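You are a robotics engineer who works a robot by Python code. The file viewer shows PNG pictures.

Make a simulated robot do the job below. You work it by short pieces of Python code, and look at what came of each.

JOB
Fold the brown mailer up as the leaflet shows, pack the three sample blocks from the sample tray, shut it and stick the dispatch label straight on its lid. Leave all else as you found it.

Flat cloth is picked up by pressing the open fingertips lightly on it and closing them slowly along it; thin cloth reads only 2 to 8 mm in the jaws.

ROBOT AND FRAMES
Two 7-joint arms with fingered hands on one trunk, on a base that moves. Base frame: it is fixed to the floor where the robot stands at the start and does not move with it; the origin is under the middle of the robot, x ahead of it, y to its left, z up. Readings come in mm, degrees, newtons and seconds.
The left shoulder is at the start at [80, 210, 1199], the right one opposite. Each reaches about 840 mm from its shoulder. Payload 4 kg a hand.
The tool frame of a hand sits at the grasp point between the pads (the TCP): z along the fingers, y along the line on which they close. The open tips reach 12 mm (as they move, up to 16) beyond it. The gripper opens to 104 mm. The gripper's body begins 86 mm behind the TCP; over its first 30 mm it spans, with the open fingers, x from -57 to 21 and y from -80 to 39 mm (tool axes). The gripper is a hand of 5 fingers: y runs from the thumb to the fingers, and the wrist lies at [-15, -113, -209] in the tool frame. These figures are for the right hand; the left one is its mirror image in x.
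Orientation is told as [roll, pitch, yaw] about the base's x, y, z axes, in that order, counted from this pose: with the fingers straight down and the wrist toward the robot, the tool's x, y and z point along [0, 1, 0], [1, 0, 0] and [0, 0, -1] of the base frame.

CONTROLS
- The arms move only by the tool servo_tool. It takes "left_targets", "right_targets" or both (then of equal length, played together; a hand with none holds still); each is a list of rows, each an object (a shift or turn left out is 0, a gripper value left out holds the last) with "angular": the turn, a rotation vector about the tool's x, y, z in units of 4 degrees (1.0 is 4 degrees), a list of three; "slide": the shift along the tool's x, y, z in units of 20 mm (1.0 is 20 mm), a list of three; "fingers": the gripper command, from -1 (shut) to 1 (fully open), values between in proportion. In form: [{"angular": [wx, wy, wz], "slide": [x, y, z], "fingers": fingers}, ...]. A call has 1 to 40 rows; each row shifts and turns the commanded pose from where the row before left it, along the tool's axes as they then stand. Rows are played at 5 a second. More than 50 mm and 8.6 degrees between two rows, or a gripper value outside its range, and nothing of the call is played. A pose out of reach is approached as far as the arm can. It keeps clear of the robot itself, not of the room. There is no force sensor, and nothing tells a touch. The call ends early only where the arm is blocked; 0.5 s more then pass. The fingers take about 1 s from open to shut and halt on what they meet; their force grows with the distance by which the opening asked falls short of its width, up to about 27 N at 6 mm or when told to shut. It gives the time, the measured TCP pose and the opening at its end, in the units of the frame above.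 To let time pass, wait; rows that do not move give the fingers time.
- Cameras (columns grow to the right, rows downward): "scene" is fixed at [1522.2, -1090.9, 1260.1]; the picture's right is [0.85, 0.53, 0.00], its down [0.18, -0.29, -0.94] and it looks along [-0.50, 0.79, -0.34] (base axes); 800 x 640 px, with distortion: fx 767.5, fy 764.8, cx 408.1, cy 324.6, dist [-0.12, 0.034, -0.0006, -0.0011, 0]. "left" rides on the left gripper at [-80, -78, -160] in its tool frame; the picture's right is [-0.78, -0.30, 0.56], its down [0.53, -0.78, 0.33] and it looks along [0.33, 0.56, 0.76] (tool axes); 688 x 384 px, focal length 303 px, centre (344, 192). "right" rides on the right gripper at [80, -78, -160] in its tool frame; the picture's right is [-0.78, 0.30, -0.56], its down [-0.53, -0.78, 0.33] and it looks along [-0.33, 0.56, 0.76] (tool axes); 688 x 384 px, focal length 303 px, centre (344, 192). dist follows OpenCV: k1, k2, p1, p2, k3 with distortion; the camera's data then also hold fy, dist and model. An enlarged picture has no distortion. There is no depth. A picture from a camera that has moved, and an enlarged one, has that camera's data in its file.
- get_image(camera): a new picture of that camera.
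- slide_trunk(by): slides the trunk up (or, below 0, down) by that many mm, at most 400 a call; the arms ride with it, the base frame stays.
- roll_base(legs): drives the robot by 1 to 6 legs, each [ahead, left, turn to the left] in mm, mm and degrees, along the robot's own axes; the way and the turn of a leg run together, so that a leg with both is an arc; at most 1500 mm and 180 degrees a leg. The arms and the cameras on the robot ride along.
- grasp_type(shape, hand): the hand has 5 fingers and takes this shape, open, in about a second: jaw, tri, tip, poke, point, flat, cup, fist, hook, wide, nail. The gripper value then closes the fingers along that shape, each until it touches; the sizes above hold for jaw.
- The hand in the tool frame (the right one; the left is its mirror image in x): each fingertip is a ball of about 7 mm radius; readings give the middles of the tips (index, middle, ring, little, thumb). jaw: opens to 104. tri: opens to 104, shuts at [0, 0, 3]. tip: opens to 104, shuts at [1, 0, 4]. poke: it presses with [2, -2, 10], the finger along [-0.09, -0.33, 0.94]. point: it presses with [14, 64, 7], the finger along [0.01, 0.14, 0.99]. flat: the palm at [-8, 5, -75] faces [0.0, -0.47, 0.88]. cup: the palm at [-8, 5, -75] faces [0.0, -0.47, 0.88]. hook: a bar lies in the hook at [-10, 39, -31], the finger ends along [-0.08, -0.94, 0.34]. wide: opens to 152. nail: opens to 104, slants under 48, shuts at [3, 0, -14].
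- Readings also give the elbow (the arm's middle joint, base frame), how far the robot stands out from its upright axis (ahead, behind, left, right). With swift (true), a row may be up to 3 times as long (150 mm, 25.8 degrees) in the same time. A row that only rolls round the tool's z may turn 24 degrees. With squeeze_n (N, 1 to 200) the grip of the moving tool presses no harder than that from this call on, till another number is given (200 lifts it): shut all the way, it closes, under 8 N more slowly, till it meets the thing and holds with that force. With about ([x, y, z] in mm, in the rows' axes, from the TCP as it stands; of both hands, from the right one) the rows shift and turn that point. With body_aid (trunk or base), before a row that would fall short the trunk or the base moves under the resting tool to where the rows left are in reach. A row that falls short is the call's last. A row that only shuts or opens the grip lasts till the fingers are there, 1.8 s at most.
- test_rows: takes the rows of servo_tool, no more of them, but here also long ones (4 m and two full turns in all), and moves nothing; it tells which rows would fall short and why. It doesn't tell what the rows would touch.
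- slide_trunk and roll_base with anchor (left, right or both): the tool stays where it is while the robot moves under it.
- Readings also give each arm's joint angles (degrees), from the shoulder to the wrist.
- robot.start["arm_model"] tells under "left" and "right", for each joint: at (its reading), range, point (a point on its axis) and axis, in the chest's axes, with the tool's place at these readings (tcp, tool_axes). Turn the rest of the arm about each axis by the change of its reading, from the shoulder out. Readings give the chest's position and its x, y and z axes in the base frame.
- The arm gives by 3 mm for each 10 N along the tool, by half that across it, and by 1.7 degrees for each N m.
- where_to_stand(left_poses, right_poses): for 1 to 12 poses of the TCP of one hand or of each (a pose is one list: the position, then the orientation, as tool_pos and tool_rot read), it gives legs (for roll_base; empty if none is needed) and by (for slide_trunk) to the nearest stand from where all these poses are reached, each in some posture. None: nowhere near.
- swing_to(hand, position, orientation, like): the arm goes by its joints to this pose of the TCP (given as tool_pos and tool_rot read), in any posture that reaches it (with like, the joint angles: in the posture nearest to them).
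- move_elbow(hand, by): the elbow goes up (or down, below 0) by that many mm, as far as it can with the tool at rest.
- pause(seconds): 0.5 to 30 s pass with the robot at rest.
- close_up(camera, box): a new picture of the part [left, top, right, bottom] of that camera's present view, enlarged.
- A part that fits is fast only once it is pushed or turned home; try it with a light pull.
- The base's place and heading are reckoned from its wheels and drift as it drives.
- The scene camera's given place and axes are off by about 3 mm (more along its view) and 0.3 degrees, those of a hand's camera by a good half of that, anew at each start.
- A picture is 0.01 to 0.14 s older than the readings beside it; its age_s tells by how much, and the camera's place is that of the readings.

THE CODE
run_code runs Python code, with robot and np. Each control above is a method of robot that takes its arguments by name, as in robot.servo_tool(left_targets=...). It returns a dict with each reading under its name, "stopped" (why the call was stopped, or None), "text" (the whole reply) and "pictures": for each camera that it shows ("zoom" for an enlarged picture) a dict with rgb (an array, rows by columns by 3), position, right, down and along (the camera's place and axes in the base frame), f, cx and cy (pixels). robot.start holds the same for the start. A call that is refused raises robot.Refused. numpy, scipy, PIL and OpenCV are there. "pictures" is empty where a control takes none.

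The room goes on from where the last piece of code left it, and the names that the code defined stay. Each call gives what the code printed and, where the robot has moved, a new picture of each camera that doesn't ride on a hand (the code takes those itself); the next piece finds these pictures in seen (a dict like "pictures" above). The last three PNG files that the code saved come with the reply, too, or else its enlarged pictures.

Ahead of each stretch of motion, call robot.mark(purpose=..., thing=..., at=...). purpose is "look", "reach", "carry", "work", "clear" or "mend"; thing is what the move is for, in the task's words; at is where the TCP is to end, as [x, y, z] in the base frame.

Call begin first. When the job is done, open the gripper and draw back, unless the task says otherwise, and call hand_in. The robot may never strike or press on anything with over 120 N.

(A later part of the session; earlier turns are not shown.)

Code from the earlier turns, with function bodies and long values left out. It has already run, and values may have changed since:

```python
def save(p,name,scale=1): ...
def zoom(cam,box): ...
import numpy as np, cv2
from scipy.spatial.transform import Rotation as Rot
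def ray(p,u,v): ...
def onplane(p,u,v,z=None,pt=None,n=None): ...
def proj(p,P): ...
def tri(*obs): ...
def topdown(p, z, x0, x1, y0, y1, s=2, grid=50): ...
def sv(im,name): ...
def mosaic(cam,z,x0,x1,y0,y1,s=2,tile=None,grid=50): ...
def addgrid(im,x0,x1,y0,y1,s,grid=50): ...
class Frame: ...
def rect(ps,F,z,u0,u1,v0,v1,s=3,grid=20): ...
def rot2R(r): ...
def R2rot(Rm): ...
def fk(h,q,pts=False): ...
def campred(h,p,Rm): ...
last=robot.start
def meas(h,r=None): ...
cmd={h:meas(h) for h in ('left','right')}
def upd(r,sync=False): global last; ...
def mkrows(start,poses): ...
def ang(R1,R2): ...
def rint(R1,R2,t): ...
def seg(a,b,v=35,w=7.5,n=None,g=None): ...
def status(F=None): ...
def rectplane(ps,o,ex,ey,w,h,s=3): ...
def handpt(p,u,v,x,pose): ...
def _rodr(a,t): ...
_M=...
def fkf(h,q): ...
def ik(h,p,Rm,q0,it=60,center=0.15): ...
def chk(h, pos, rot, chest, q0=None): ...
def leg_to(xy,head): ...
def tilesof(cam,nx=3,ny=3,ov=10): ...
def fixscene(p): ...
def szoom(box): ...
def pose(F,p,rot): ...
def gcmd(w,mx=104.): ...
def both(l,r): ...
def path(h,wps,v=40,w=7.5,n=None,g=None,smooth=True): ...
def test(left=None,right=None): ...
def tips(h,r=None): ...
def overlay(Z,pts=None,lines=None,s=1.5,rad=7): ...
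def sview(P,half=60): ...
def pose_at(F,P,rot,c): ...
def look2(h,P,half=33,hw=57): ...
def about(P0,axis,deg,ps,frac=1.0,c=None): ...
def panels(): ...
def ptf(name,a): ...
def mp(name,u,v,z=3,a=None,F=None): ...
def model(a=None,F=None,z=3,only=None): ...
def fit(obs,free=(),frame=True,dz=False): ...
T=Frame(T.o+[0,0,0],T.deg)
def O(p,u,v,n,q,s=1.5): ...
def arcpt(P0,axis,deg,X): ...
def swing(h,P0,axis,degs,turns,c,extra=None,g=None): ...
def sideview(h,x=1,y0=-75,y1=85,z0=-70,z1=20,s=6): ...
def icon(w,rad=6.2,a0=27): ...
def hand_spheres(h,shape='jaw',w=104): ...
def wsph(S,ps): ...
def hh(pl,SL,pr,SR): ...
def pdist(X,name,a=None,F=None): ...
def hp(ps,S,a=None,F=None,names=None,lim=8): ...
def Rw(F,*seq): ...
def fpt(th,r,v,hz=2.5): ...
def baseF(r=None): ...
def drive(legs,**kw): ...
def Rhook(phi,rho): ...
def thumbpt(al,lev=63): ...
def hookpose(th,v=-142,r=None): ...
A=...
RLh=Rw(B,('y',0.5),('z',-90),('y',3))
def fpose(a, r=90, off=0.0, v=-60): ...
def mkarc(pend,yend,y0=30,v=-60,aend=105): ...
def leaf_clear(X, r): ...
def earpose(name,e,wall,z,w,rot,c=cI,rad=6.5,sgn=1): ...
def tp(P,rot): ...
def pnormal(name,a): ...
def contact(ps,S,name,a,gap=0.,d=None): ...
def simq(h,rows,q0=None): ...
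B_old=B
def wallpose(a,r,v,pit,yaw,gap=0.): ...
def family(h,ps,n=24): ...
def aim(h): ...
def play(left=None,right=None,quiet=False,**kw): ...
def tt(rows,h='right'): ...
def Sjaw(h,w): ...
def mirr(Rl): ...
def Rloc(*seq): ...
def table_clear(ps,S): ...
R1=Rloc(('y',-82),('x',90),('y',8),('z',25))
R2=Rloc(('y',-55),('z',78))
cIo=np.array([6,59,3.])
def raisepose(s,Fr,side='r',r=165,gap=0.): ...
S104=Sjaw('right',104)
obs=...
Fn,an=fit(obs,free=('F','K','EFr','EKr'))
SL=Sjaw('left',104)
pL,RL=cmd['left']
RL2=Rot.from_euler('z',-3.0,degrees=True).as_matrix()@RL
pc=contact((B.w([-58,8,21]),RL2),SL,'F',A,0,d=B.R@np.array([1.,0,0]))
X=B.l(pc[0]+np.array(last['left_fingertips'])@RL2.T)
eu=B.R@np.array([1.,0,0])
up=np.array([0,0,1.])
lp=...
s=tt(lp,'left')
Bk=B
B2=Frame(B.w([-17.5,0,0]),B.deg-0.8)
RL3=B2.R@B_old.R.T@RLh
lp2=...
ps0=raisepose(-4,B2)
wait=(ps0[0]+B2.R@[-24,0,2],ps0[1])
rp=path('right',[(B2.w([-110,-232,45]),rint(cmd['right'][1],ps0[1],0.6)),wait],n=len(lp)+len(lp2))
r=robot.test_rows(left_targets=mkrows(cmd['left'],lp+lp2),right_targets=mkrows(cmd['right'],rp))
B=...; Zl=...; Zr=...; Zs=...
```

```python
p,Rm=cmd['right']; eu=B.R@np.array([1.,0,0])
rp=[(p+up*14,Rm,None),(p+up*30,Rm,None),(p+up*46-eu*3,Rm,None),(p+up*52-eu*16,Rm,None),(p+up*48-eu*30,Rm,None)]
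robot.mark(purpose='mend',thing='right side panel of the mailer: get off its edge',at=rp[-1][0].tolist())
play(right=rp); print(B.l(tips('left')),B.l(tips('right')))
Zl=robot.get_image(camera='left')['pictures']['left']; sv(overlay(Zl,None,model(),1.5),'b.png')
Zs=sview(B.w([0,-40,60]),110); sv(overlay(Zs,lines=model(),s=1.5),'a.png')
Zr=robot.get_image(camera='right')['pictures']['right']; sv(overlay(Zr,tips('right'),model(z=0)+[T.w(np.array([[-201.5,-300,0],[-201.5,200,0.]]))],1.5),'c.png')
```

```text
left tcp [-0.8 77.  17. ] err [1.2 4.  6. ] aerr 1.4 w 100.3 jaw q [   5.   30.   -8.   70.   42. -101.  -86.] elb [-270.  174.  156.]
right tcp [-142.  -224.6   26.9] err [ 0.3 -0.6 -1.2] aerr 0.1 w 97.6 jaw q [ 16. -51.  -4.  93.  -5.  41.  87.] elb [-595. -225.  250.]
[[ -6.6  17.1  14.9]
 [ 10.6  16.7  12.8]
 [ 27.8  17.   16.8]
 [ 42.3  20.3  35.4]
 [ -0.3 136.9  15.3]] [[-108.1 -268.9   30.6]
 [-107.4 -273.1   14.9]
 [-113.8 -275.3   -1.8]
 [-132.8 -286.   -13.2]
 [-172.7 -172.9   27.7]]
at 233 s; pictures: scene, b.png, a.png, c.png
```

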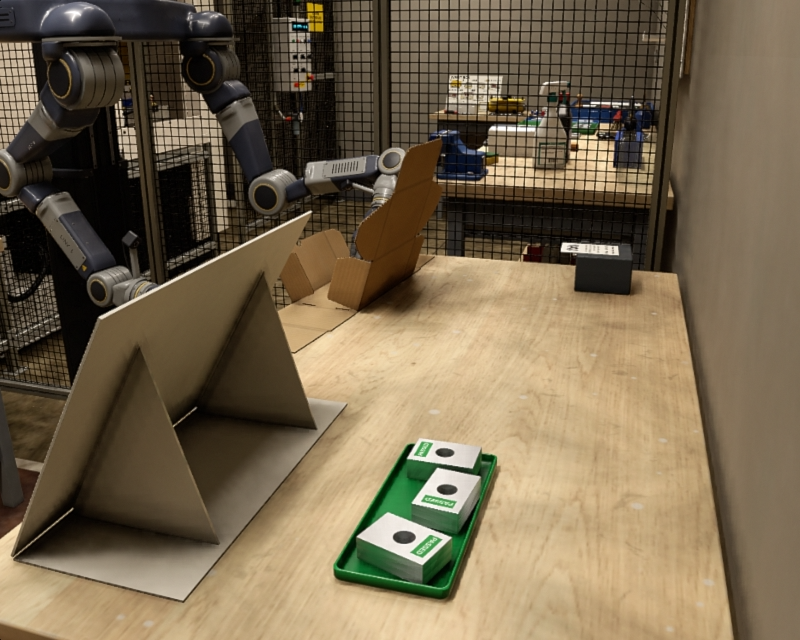

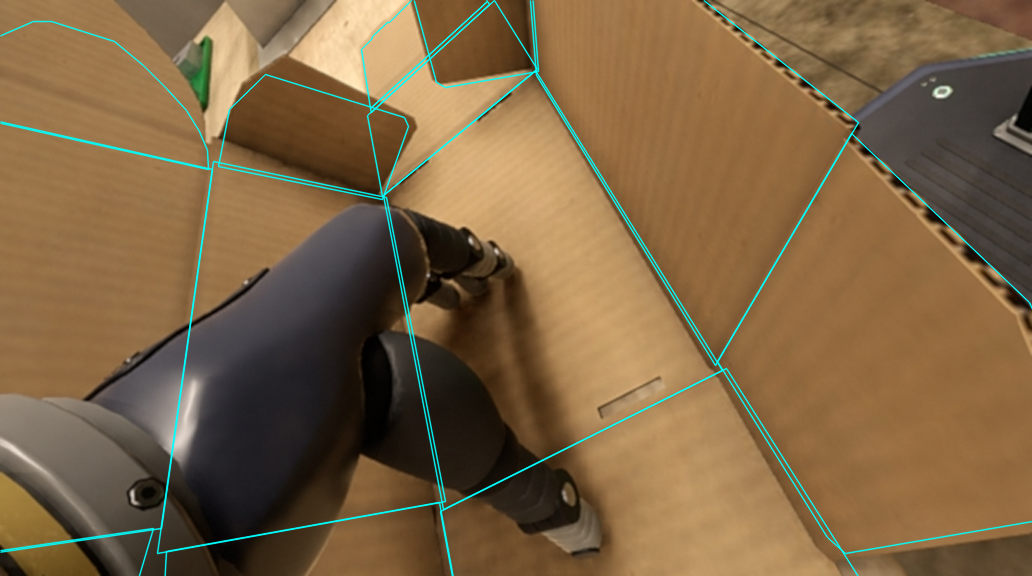

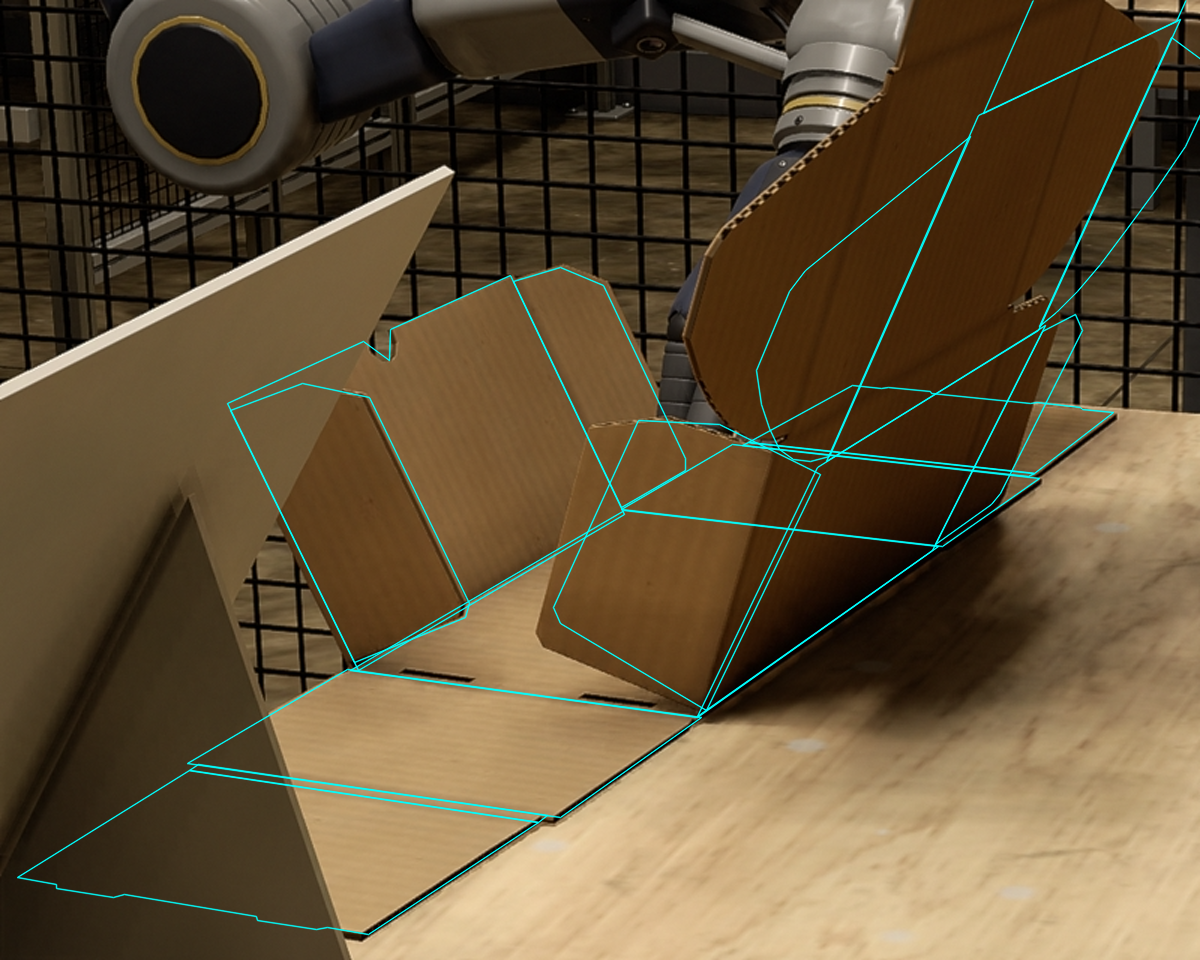

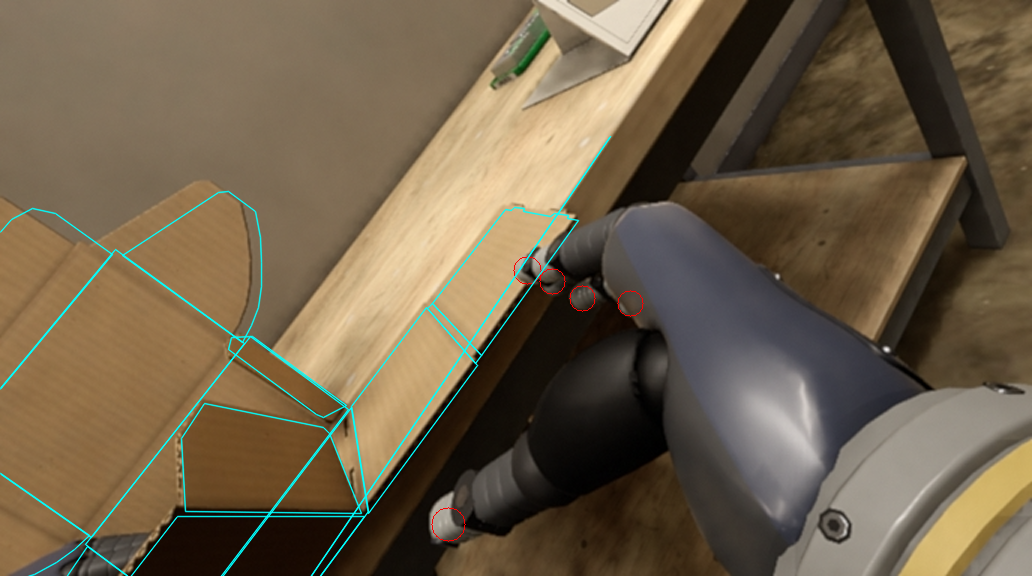

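```python
A['K']=74.
obs=[O(Zs,541,645,'EKr',(70,-163,0)),O(Zs,588,429,'EKr',(151,-167.5,0)),O(Zs,1047,297,'EKl',(165,142,0)),O(Zs,463,613,'EFr',(-70,-163,0)),O(Zs,368,401,'EFr',(-151,-167.5,0)),O(Zs,394,328,'F',(-170,10,3)),O(Zs,566,265,'EFl',(-165,142,3)),
O(Zs,403,671,'base',(-49,-101.5,3)),O(Zs,655,704,'base',(49,-101.5,3)),O(Zs,556,820,'Sr',(68.5,-211.5,3)),O(Zs,361,936,'Ir',(61,-319.5,3)),O(Zs,1115,414,'Il',(61,319.5,3)),O(Zs,1041,480,'Sl',(68.5,211.5,3)),
O(Zl,277,56,'EKr',(151,-167.5,3)),O(Zl,446,82,'EFr',(-70,-163,3)),O(Zl,660,383,'base',(-49,101.5,3)),O(Zl,600,413,'base',(-21,101.5,3)),O(Zl,511,94,'base',(-49,-101.5,3)),
O(Zr,474,360,'Sr',(-68.5,-211.5,1.5)),O(Zr,575,217,'Ir',(-61,-319.5,1.5)),O(Zr,503,206,'Ir',(61,-319.5,3))]
Fn,an=fit(obs,free=('F','K','EFr','EKr'))
B=Fn; A.update({k:an[k] for k in ('F','K','EFr','EKr')})
print('I edge',T.l(mp('Ir',-62.4,-272,0)), 'L tips',B.l(tips('left')))
save(zoom('right',[290,120,420,260]),'a.png',1.5)
ps0=raisepose(-5,B)
rp=path('right',[(B.w(B.l(ps0[0])+[-42,0,8]),ps0[1]),(B.w(B.l(ps0[0])+[-24,0,0]),ps0[1]),ps0],v=18)
for r in rp: print(B.l(r[0]).round(),hp(r[:2],S104,lim=25),round(table_clear(r[:2],S104)))
sweep=[]
for s in [-2,1,4,8,13,19,25,31,37,43,49,55,61,67,73,79,84,88]:
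    sweep.append(raisepose(s,B)+(None,))
print(max(ang(a[1],b[1]) for a,b in zip(sweep,sweep[1:])))
```

```text
fit [-137.8   85.8    0. ] turn -6.13 {'F': np.float64(63.2), 'K': np.float64(71.3), 'EFr': np.float64(80.3), 'EKr': np.float64(82.1)} res [1.7 2.1 3.6 2.5 0.7 0.8 1.4 0.4 0.8 0.7 1.  1.  0.6 4.6 3.4 2.4 1.2 1.9 2.3 1.6 0.7]
I edge [-228.9 -178.     0. ] L tips [[ -7.9  18.1  14.9]
 [  9.4  17.8  12.8]
 [ 26.6  18.1  16.8]
 [ 41.1  21.5  35.4]
 [ -2.1 137.9  15.3]]
[-138. -224.   14.] {} 63
[-135. -224.   -1.] {} 58
[-131. -224.  -15.] {} 54
[-118. -224.  -22.] {'Ir': (21.1, [6, 59, 3])} 41
[-103. -224.  -25.] {'Ir': (15.3, [6, 59, 3])} 27
[ -88. -224.  -25.] {'Ir': (10.7, [8, 52, -12])} 12
9.348224863900448
at 235 s; pictures: a.png
```

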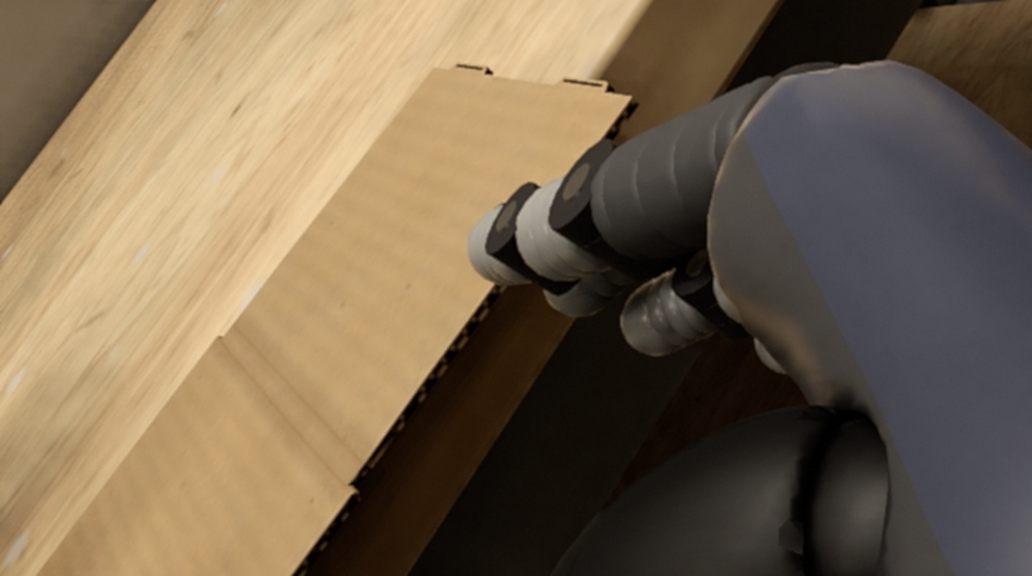

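```python
def raisepose(s,Fr,side='r',r=162,gap=0.):
    sg=-1 if side=='r' else 1
    f=np.interp(s,[0,12,50,88],[0,0.04,0.55,1]); Rl=rint(R1,R2,f); c=cIo.copy()
    if side=='l': Rl=mirr(Rl); c[0]*=-1
    u=np.interp(s,[0,7,16,40,88],[-50,-50,-44,-30,-20]); ss=np.radians(s); d=1.5+6+gap
    P=[u,sg*(107.5+r*np.cos(ss)+d*np.sin(ss)),1.5+r*np.sin(ss)-d*np.cos(ss)]
    Rm=Fr.R@Rl; return (Fr.w(P)-Rm@c,Rm)
ps0=raisepose(-5,B)
rp=path('right',[(B.w(B.l(ps0[0])+[-45,0,8]),ps0[1]),(B.w(B.l(ps0[0])+[-26,0,0]),ps0[1]),ps0],v=20)
sweep=[raisepose(s,B)+(None,) for s in [-2,1,4,8,13,18,23,28,33,38,43,48,53,59,65,71,77,83,88]]
print(max(ang(a[1],b[1]) for a,b in zip(sweep,sweep[1:])),[round(table_clear(r[:2],S104)) for r in sweep])
s=tt(rp+sweep); print(s)
if 'every' in s:
    robot.mark(purpose='reach',thing='right side wall of the mailer',at=ps0[0].tolist())
    play(right=rp); print(B.l(tips('right')))
    Zr=robot.get_image(camera='right')['pictures']['right']; sv(overlay(Zr,tips('right'),model(z=0)+[T.w(np.array([[-201.5,-300,0],[-201.5,200,0.]]))],1.5),'c.png')
    print(tt(sweep))
```

```text
8.248433703441581 [9, 9, 10, 9, 9, 8, 17, 26, 39, 51, 63, 61, 57, 52, 48, 46, 48, 53, 58]
every row is in reach
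left tcp [-1.9 74.8 15.2] err [1.6 0.7 4.2] aerr 1.6 w 100.0 jaw q [   5.   30.   -8.   70.   42. -101.  -86.] elb [-274.  174.  155.]
right tcp [ -85.5 -221.7  -26.1] err [-0.2 -1.  -1.6] aerr 0.2 w 97.6 jaw q [ 19. -36.  -8.  79.  -4.  40.  84.] elb [-543. -228.  195.]
[[ -51.6 -266.   -22.3]
 [ -50.8 -270.1  -38. ]
 [ -57.3 -272.4  -54.7]
 [ -76.2 -283.1  -66.1]
 [-116.1 -169.9  -25.4]]
every row is in reach
at 240 s; pictures: scene, c.png
```

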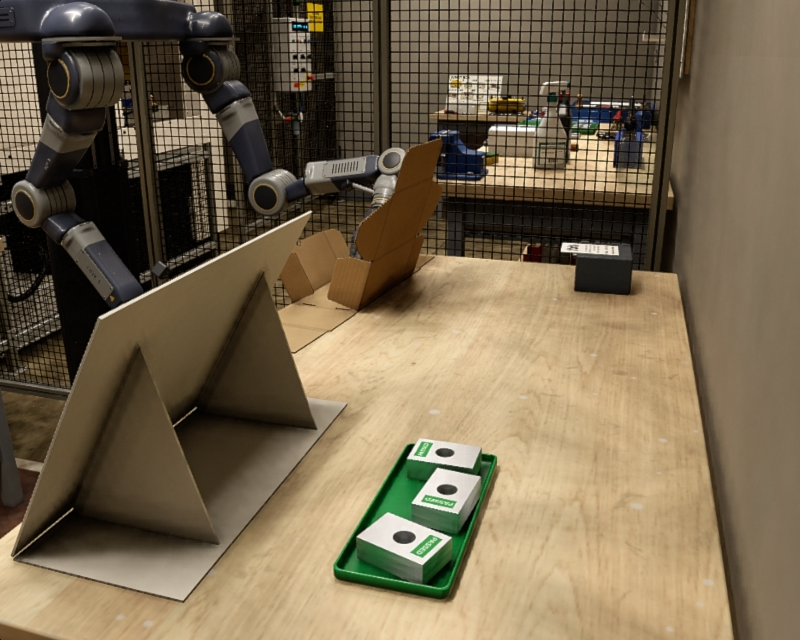

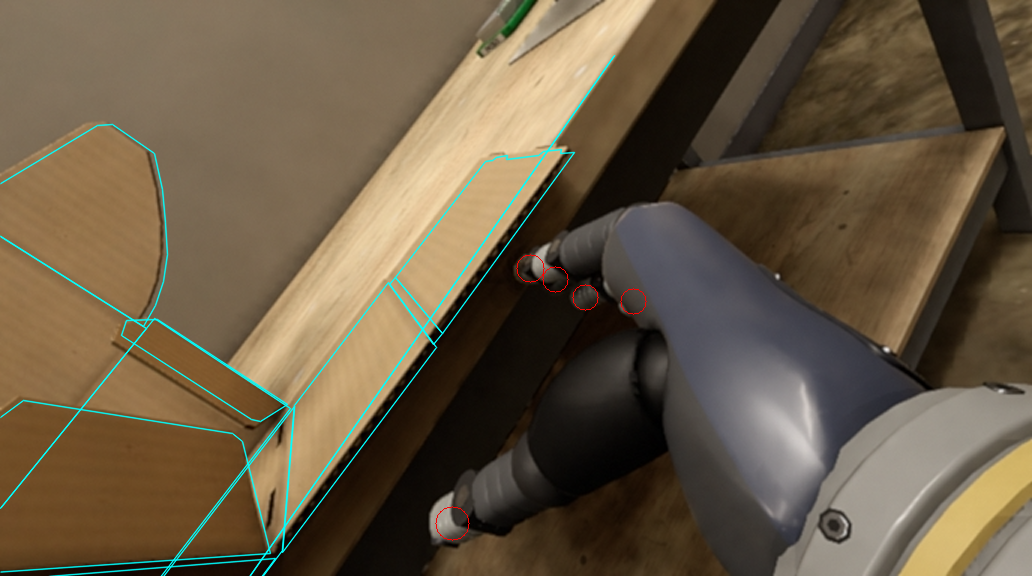

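```python
robot.mark(purpose='work',thing='right side wall of the mailer: fold up',at=sweep[-1][0].tolist())
play(right=sweep); print(B.l(tips('right')),B.l(tips('left'))[[1,4]])
a=dict(A); a.update(Sr=80,Pr=12,Ir=12,EFr=85,EKr=85)
Zl=robot.get_image(camera='left')['pictures']['left']; sv(overlay(Zl,None,model(a),1.5),'b.png')
Zs=sview(B.w([0,-80,100]),100); sv(overlay(Zs,lines=model(a,z=0),s=1.5),'a.png')
Zr=robot.get_image(camera='right')['pictures']['right']; sv(overlay(Zr,tips('right'),model(a,z=0),1.5),'c.png')
```

```text
left tcp [-1.9 74.6 15.6] err [1.5 0.6 4.6] aerr 1.6 w 100.1 jaw q [   5.   30.   -8.   70.   42. -101.  -86.] elb [-274.  174.  155.]
right tcp [ -23.7 -158.1  115.7] err [-2.  -0.7 -0.8] aerr 0.4 w 97.5 jaw q [-93. -22. 101.  81. -66.  83.  85.] elb [-359. -379.  147.]
[[ -22.9 -124.4  156.4]
 [  -5.9 -123.4  162.3]
 [  10.2 -131.   163.7]
 [  20.8 -150.5  174.2]
 [ -30.3 -190.7   66.3]] [[  8.6  15.5  12.4]
 [ -1.6 134.4  13.6]]
at 247 s; pictures: scene, b.png, a.png, c.png
```

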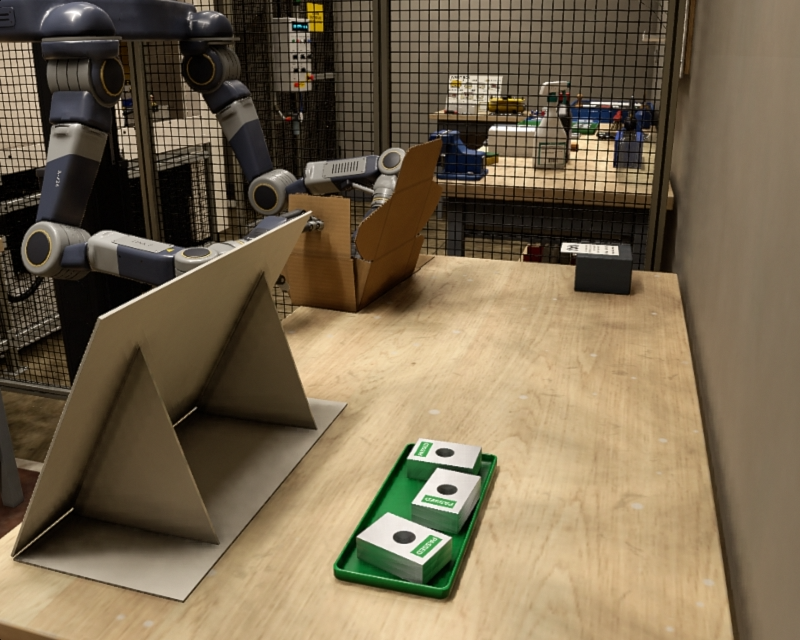

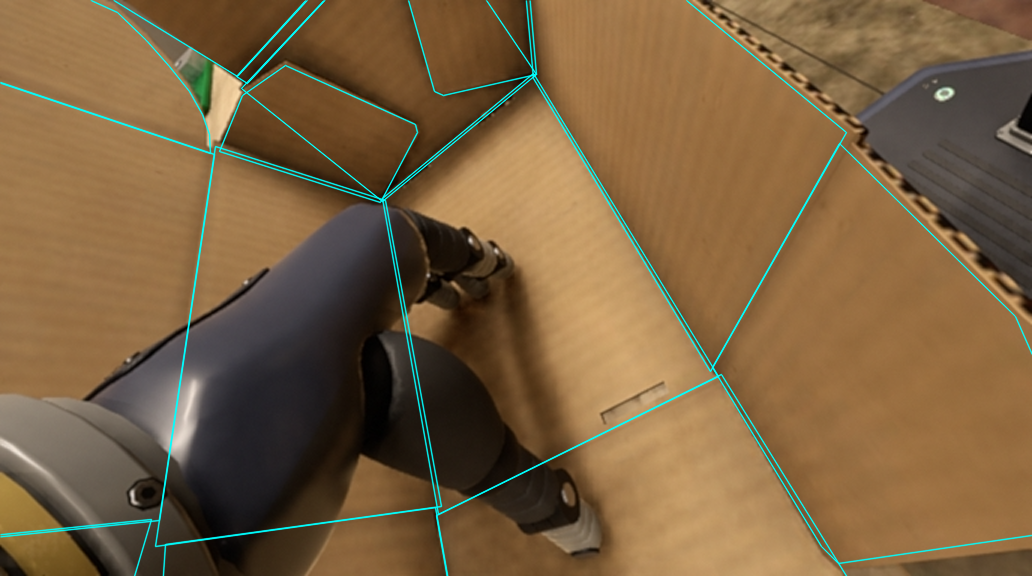

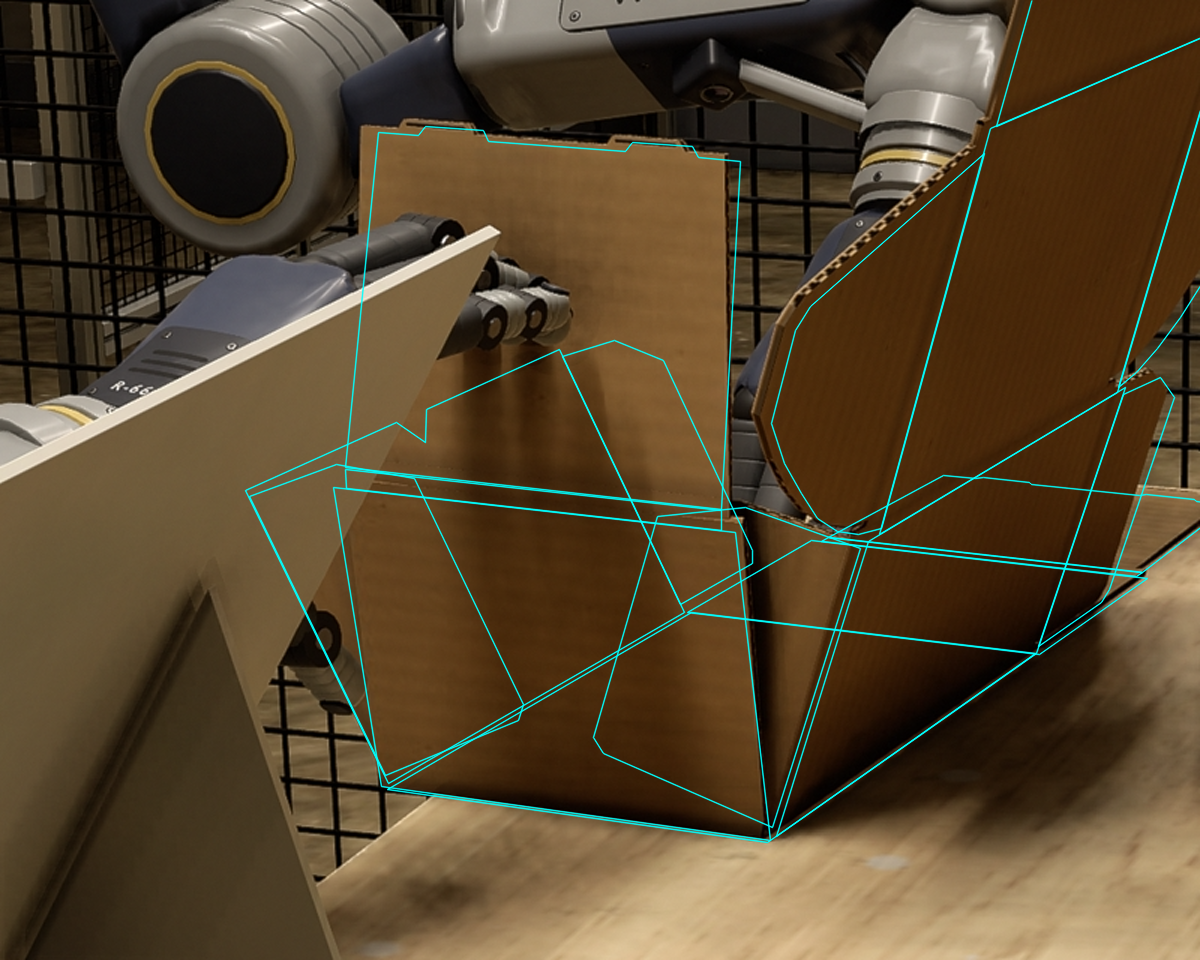

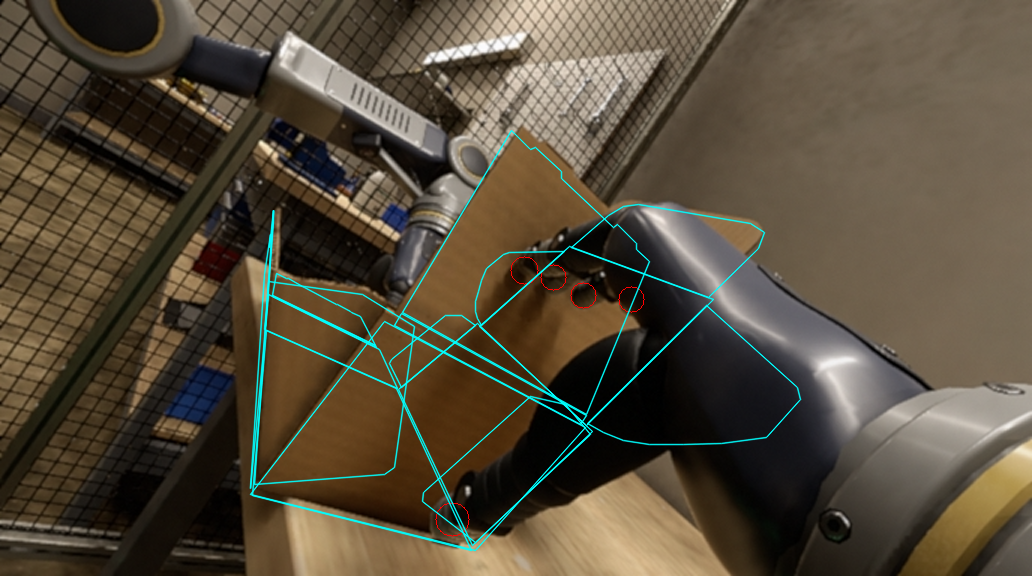

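```python
A.update(Sr=84,Pr=5,Ir=5,EFr=86,EKr=86)
def rollpose(Fr,side,thumb_v,thumb_z,pit,w,yaw=88,u=-12):
    Rl=Rloc(('y',pit),('z',yaw)); c=np.array([0,-(w/2+(10 if w>90 else 8)),2.5]); sg=-1
    if side=='l': Rl=mirr(Rl); sg=1
    Rm=Fr.R@Rl; return (Fr.w([u,sg*thumb_v,thumb_z])-Rm@c,Rm)
keys=[(178,69,-55,98,80,-27),(166,69,-55,98,82,-24),(154,68,-55,98,84,-21),(142,66,-55,98,86,-18),(131,63,-55,98,87,-15),(122,59,-54,98,88,-13),(117,56,-52,98,88,-12),
(116.5,54,-47,98,88,-12),(116.5,53,-41,96,88,-12),(116.5,52,-35,92,88,-12),(116.5,51,-29,88,88,-12),(116.5,50,-23,83,88,-12),(116.5,49,-18,77,88,-12),(116.5,48,-13,70,89,-12),(116.5,47,-9,62,89,-12),(116.5,46,-6,54,90,-12),(116.5,45,-3,46,90,-12),(116.5,45,-1,38,90,-12),(116.5,45,0,30,90,-12)]
roll=[]
def iangle(ps,S,side,a0):
    # the roll at which the inner panel just clears the hand
    for tot in np.arange(0,181,1.):
        a=dict(a0); a['S'+side]=90; a['P'+side]=min(tot/2,90); a['I'+side]=tot-a['P'+side]
        X,r_=wsph(S,ps); Rm,t=ptf('I'+side,a); Q=(B.l(X)-t)@Rm; sel=(np.abs(Q[:,1])>217)&(np.abs(Q[:,1])<325)&(np.abs(Q[:,0])<66)&(S[:,1]>0)
        if not sel.any() or (Q[sel,2]+r_[sel]).max()<=0: return tot,a,(np.abs(Q[sel,1]).max()-217.5 if sel.any() else None)
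    return 180,a,None
for tv,tz,pit,w,yaw,u in keys:
    ps=rollpose(B,'r',tv,tz,pit,w,yaw,u); S=Sjaw('right',w+4 if w>90 else w); tot,a,rr=iangle(ps,S,'r',A)
    roll.append(ps+((gcmd(w) if w<97 else 1.0),))
    print(B.l(ps[0]).round(),'roll',tot,'r',None if rr is None else round(rr),{k:v[0] for k,v in hp(ps,S,a).items()},'hh',round(hh(cmd['left'],SL,ps,S)[0]),'L',{k:v[0] for k,v in hp(cmd['left'],SL,a,names=['Ir'],lim=30).items()})
print(tt(roll))
```

```text
[ -21. -147.  119.] roll 5.0 r 79 {'Ir': 0.5} hh 149 L {}
[ -20. -135.  119.] roll 17.0 r 72 {'Ir': 0.3} hh 138 L {}
[ -18. -122.  118.] roll 29.0 r 65 {'Ir': 0.7} hh 126 L {}
[ -16. -110.  116.] roll 40.0 r 62 {'Ir': 0.6} hh 114 L {}
[-13. -99. 113.] roll 49.0 r 64 {'Ir': 0.3} hh 103 L {}
[-12. -89. 108.] roll 58.0 r 67 {'Sr': 5.4, 'Ir': 0.2} hh 91 L {}
[-11. -83. 104.] roll 65.0 r 70 {'EFr': 5.2, 'Sr': 0.4, 'Ir': 0.1} hh 81 L {}
[-11. -78.  99.] roll 74.0 r 73 {'EFr': 4.1, 'Sr': -0.1, 'Ir': 0.7} hh 70 L {}
[-11. -74.  93.] roll 83.0 r 76 {'EFr': 3.8, 'Sr': -0.1, 'Ir': 0.3} hh 59 L {}
[-10. -72.  86.] roll 93.0 r 78 {'EFr': 3.4, 'Sr': -0.1, 'Ir': 1.1} hh 51 L {'Ir': 29.3}
[-10. -72.  78.] roll 103.0 r 77 {'EFr': 3.0, 'Sr': -0.1, 'Ir': 0.1} hh 43 L {'Ir': 22.2}
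[-10. -72.  72.] roll 112.0 r 79 {'EFr': 2.6, 'Sr': -0.1, 'Ir': 0.5} hh 37 L {'Ir': 17.9}
[-10. -73.  66.] roll 120.0 r 80 {'EFr': 2.3, 'Sr': -0.1, 'Ir': 0.7} hh 32 L {'Ir': 16.3}
[-11. -75.  60.] roll 128.0 r 80 {'EFr': 1.9, 'Sr': -0.1, 'Pr': 6.4, 'Ir': 0.9} hh 32 L {'Ir': 22.9}
[-11. -78.  56.] roll 135.0 r 79 {'EFr': 1.6, 'Sr': -0.1, 'Pr': 5.1, 'Ir': 0.2} hh 35 L {}
[-12. -82.  52.] roll 142.0 r 77 {'EFr': 1.3, 'Sr': -0.1, 'Pr': 5.0, 'Ir': 0.5} hh 38 L {}
[-12. -86.  49.] roll 149.0 r 76 {'EFr': 0.9, 'Sr': -0.1, 'Pr': 5.0, 'Ir': 0.7} hh 42 L {}
[-12. -90.  48.] roll 155.0 r 73 {'EFr': 0.9, 'Sr': -0.1, 'Pr': 6.6, 'Ir': 0.4} hh 45 L {}
[-12. -94.  48.] roll 161.0 r 69 {'EFr': 0.9, 'Sr': -0.1, 'Ir': 0.1} hh 48 L {}
right hand would fall short: row 4, 5, 6, 8, 10, 12, 13, 14, 15, 18 (row 4: joint 1 at its end (1 is at the shoulder); short by 3.0 mm and 1.0 degrees; another posture of
at 247 s; pictures: scene
```

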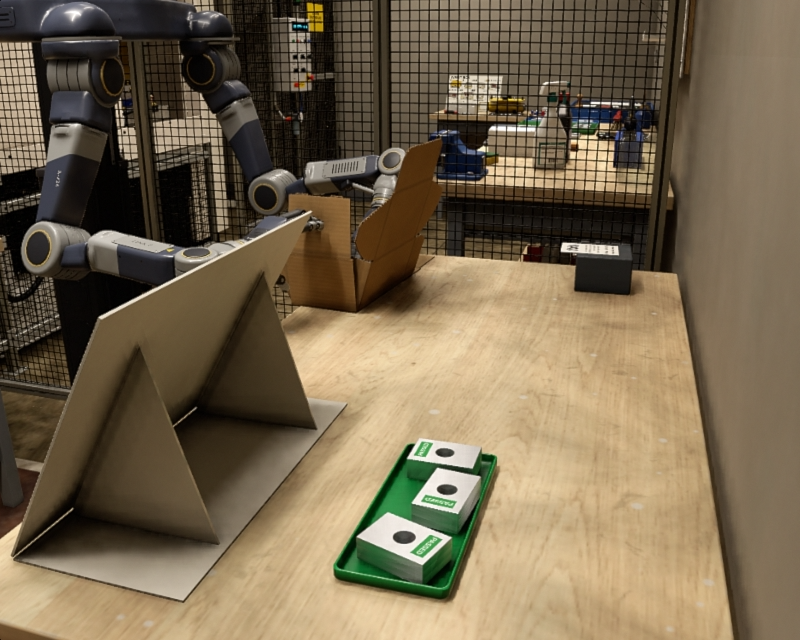

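```python
def circle(h,ps,dch=(0,0,0),n=30,br=None):
    ch=np.array(last['chest position'])+T.R@np.array(dch,float); Rc=np.array(last['chest axes']).T; sols=[]
    rs=np.random.RandomState(1); q00=np.array(last[h+'_joint angles']); rng=_M[h]['rng']
    for k in range(n):
        q0=np.clip(q00+rs.randn(7)*[35,25,45,10,40,15,30],rng[:,0],rng[:,1])
        q,e,ea,P=ik(h,Rc.T@(ps[0]-ch),Rc.T@ps[1],q0,it=35,center=0.0)
        if e<1 and ea<0.5 and (br is None or br(q)): sols.append((q,T.l(ch+Rc@P[3])))
    sols.sort(key=lambda s:s[1][1]); return sols
for dch in ((0,0,0),(0,0,90),(50,0,0)):
    for k in (5,12,18):
        s=circle('right',roll[k],dch,br=lambda q:q[1]<0 and q[5]>0)
        print(dch,k,[(tuple(q.round().astype(int)[[0,1,2,4,5,6]].tolist()),int(e[1])) for q,e in s[::max(1,len(s)//4)]])
```

```text
(0, 0, 0) 5 []
(0, 0, 0) 12 []
(0, 0, 0) 18 []
(0, 0, 90) 5 []
(0, 0, 90) 12 []
(0, 0, 90) 18 []
(50, 0, 0) 5 [((-102, -43, 73, -37, 63, 71), -354), ((-97, -27, 87, -60, 75, 83), -283), ((-98, -18, 98, -71, 83, 86), -236), ((-100, -16, 102, -73, 85, 87), -225), ((-107, -11, 115, -79, 90, 88), -195)]
(50, 0, 0) 12 []
(50, 0, 0) 18 []
at 247 s; pictures: none, as the robot has not moved
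```

```python
for q,e in circle('right',cmd['right'],n=60): print(q.round(),e.round())
robot.mark(purpose='work',thing='right inner side panel: roll down',at=roll[-1][0].tolist())
r=upd(robot.move_elbow(hand='right',by=-30)); print(r['stopped']); status()
print(tt(roll))
```

```text
[-107.  -65.   55.   81.    5.   58.   46.] [-457. -415.  310.]
[-101.  -57.   64.   81.  -12.   59.   57.] [-489. -400.  268.]
[-99. -53.  68.  81. -20.  60.  62.] [-502. -388.  249.]
[-97. -47.  73.  81. -30.  63.  68.] [-515. -370.  226.]
[-95. -43.  77.  81. -36.  65.  72.] [-523. -356.  210.]
[-95. -43.  77.  81. -36.  65.  72.] [-523. -355.  210.]
[-95. -42.  78.  81. -38.  66.  73.] [-525. -350.  205.]
[-94. -42.  78.  81. -39.  66.  73.] [-526. -348.  203.]
[-93. -38.  82.  81. -45.  69.  76.] [-530. -332.  190.]
[-93. -35.  85.  81. -49.  71.  78.] [-533. -320.  181.]
[-93. -35.  85.  81. -49.  71.  79.] [-533. -319.  180.]
[-93. -32.  88.  81. -53.  73.  81.] [-535. -305.  171.]
[-93. -31.  89.  81. -54.  74.  81.] [-535. -301.  168.]
[-93. -30.  91.  81. -56.  75.  82.] [-535. -294.  164.]
[-93. -29.  91.  81. -57.  75.  82.] [-535. -292.  163.]
[-93. -28.  93.  81. -58.  76.  83.] [-535. -285.  159.]
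[-93. -28.  93.  81. -59.  77.  83.] [-535. -283.  158.]
[-93. -28.  93.  81. -59.  77.  83.] [-535. -283.  158.]
[-93. -27.  94.  81. -59.  77.  83.] [-535. -283.  158.]
[-93. -26.  95.  81. -60.  78.  84.] [-535. -278.  156.]
[-93. -26.  95.  81. -60.  78.  84.] [-535. -277.  155.]
[-93. -26.  96.  81. -61.  78.  84.] [-535. -275.  154.]
[-94. -23. 100.  81. -65.  81.  86.] [-533. -258.  147.]
[-94. -22. 101.  81. -65.  81.  86.] [-533. -257.  146.]
[-94. -22. 101.  81. -66.  81.  86.] [-533. -256.  146.]
[-95. -22. 102.  81. -66.  82.  86.] [-533. -253.  145.]
[-95. -21. 103.  81. -67.  83.  86.] [-532. -250.  143.]
[-95. -21. 104.  81. -67.  83.  86.] [-532. -249.  143.]
[-95. -21. 104.  81. -68.  83.  86.] [-532. -247.  142.]
[-96. -20. 105.  81. -68.  83.  87.] [-531. -245.  141.]
[-96. -20. 105.  81. -68.  84.  87.] [-531. -244.  141.]
[-96. -20. 105.  81. -68.  84.  87.] [-531. -244.  141.]
[-96. -20. 106.  81. -69.  84.  87.] [-531. -242.  141.]
[-96. -20. 106.  81. -69.  84.  87.] [-531. -242.  141.]
[-96. -19. 107.  81. -69.  84.  87.] [-531. -240.  140.]
[-96. -19. 107.  81. -69.  84.  87.] [-531. -240.  140.]
[-97. -19. 107.  81. -69.  84.  87.] [-530. -239.  140.]
[-97. -19. 108.  81. -70.  85.  87.] [-530. -237.  139.]
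[-97. -18. 109.  81. -70.  85.  87.] [-529. -235.  138.]
[-98. -17. 111.  81. -72.  86.  88.] [-528. -229.  137.]
[-101.  -16.  115.   81.  -74.   88.   88.] [-526. -221.  134.]
[-101.  -16.  115.   81.  -74.   88.   88.] [-526. -220.  134.]
[-102.  -15.  118.   81.  -75.   89.   88.] [-525. -216.  133.]
[-102.  -15.  118.   81.  -75.   89.   88.] [-524. -215.  133.]
[-103.  -15.  118.   81.  -75.   89.   88.] [-524. -214.  132.]
[-104.  -14.  121.   81.  -76.   90.   89.] [-523. -210.  132.]
[-104.  -14.  121.   81.  -76.   90.   89.] [-523. -210.  132.]
[-106.  -14.  123.   81.  -77.   90.   89.] [-522. -207.  131.]
[-106.  -14.  123.   81.  -77.   90.   89.] [-522. -207.  131.]
[-106.  -13.  124.   81.  -77.   91.   89.] [-521. -206.  130.]
[-106.  -13.  124.   81.  -77.   91.   89.] [-521. -205.  130.]
[-107.  -13.  125.   81.  -77.   91.   89.] [-521. -204.  130.]
[-107.  -13.  125.   81.  -77.   91.   89.] [-521. -204.  130.]
[-107.  -13.  125.   81.  -77.   91.   89.] [-521. -204.  130.]
[-107.  -13.  125.   81.  -77.   91.   89.] [-521. -204.  130.]
[-107.  -13.  125.   81.  -77.   91.   89.] [-521. -204.  130.]
[ -24.   16.   66.   81. -104.  113.   89.] [-460.  -97.  135.]
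[ -27.   18.   71.   81. -106.  115.   88.] [-451.  -88.  138.]
[ -27.   18.   72.   81. -107.  115.   88.] [-451.  -88.  139.]
[ -27.   18.   72.   81. -107.  115.   88.] [-451.  -88.  139.]
None
left tcp [-2.1 74.5 15.3] err [1.4 0.5 4.3] aerr 1.5 w 100.0 jaw q [   5.   30.   -8.   70.   42. -101.  -86.] elb [-274.  174.  155.]
right tcp [ -23.8 -157.9  115.2] err [-2.1 -0.5 -1.3] aerr 0.3 w 97.5 jaw q [-96. -18. 108.  81. -71.  86.  87.] elb [-357. -358.  138.]
right hand would fall short: row 4, 5, 6, 8, 10, 12, 13, 14, 15, 18 (row 4: joint 1 at its end (1 is at the shoulder); short by 3.0 mm and 1.0 degrees; another posture of
at 248 s; pictures: scene
```

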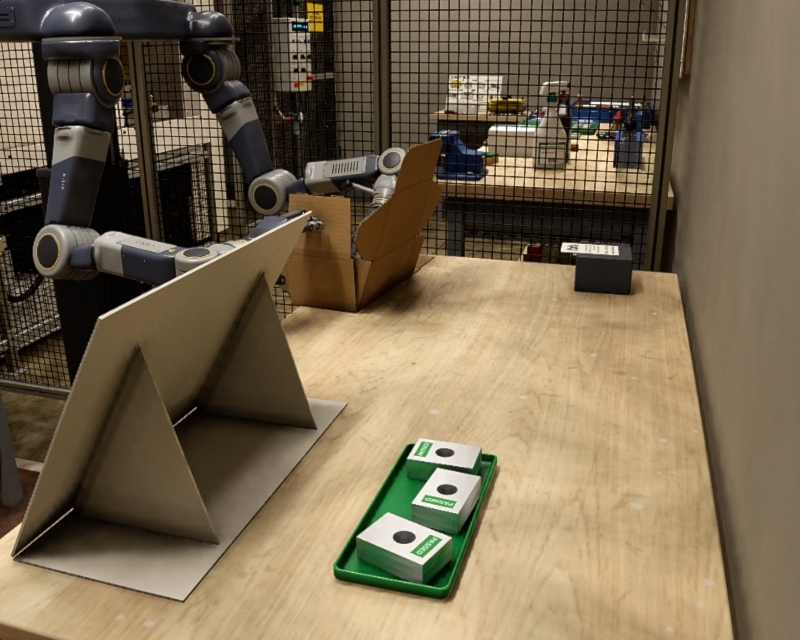

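```python
def mkroll(dip,nh=1):
    p,Rm=cmd['right']; cM_=np.array([-2,59,3.5]); X=p+Rm@cM_; out=[]
    Xs=[r[0]+r[1]@cM_ for r in roll]
    yaws=list(np.linspace(78,dip,1+int(np.ceil((78-dip)/7)))[1:])+[dip]*nh
    for k,y in enumerate(yaws):
        Rn=B.R@Rloc(('y',-55),('z',y)); Xn=X+(Xs[0]-X)*(k+1)/len(yaws); out.append((Xn-Rn@cM_,Rn,1.0))
    for k,(r,kk) in enumerate(zip(roll,keys)):
        if k==0: continue
        y=min(kk[4],dip+(88-dip)*k/5)
        if y<kk[4]:
            Rn=B.R@Rloc(('y',kk[2]),('z',y)); out.append((Xs[k]-Rn@cM_,Rn,r[2]))
        else: out.append(r)
    return out
for dip in (70,66,62,57,50):
    print(dip,tt(mkroll(dip)))
```

```text
70 right hand would fall short: row 8, 10, 12, 13, 14, 15, 16, 20 (row 8: joint 1 at its end (1 is at the shoulder); short by 12.0 mm and 4.0 degrees; another posture of the
66 right hand would fall short: row 8, 9, 11, 12, 13, 14, 15, 16, 17 (row 8: joint 1 at its end (1 is at the shoulder); short by 11.0 mm and 4.0 degrees; another posture of 
62 every row is in reach
57 every row is in reach
50 every row is in reach
at 248 s; pictures: scene
```

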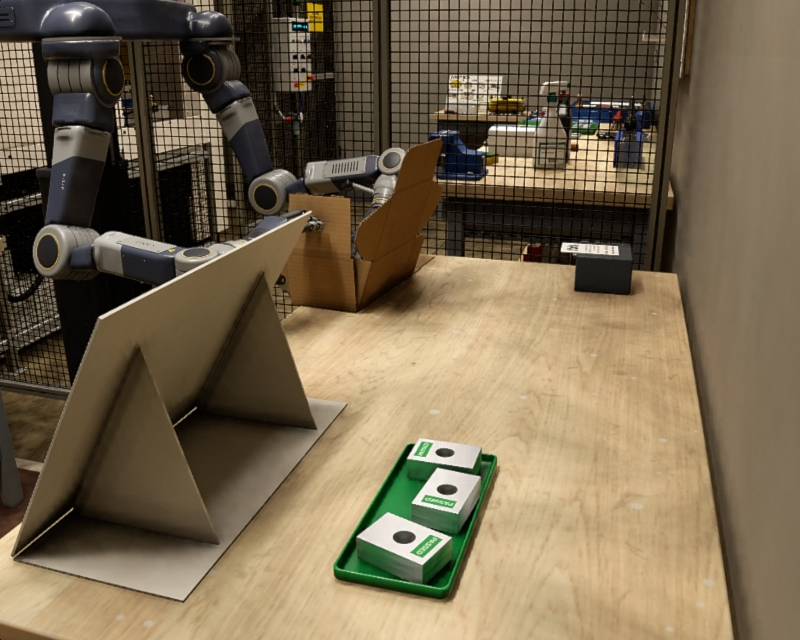

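```python
rows=mkroll(58); n=len(rows)-8
s=tt(rows[:n]); print(s,tt(rows))
if 'every' in s:
    play(right=rows[:n]); print(B.l(tips('right')),B.l(tips('left'))[[1,4]])
    a=dict(A); a.update(Sr=90,Pr=55,Ir=48,EFr=90,EKr=90)
    Zl=robot.get_image(camera='left')['pictures']['left']; sv(overlay(Zl,None,model(a),1.5),'b.png')
    Zs=sview(B.w([30,-90,90]),55); save(Zs,'a.png',1.5)
    Zr=robot.get_image(camera='right')['pictures']['right']; sv(overlay(Zr,tips('right'),model(a,z=0),1.5),'c.png')
```

```text
every row is in reach every row is in reach
left tcp [-2.1 75.1 15.5] err [1.4 1.1 4.5] aerr 1.7 w 100.3 jaw q [   5.   30.   -8.   70.   42. -101.  -86.] elb [-273.  175.  154.]
right tcp [-11.  -73.9  77.8] err [-0.6 -1.6 -0.6] aerr 0.1 w 92.4 jaw q [ -29.   20.   47.   86. -128.  104.   94.] elb [-289. -209.  139.]
[[ -15.6  -27.3   98.3]
 [   1.7  -24.6  101.2]
 [  18.6  -30.4  103.3]
 [  33.2  -40.   114.8]
 [ -13.8 -113.3   51.8]] [[  8.6  16.1  12.3]
 [ -1.8 135.   13.5]]
at 252 s; pictures: scene, b.png, a.png, c.png
```

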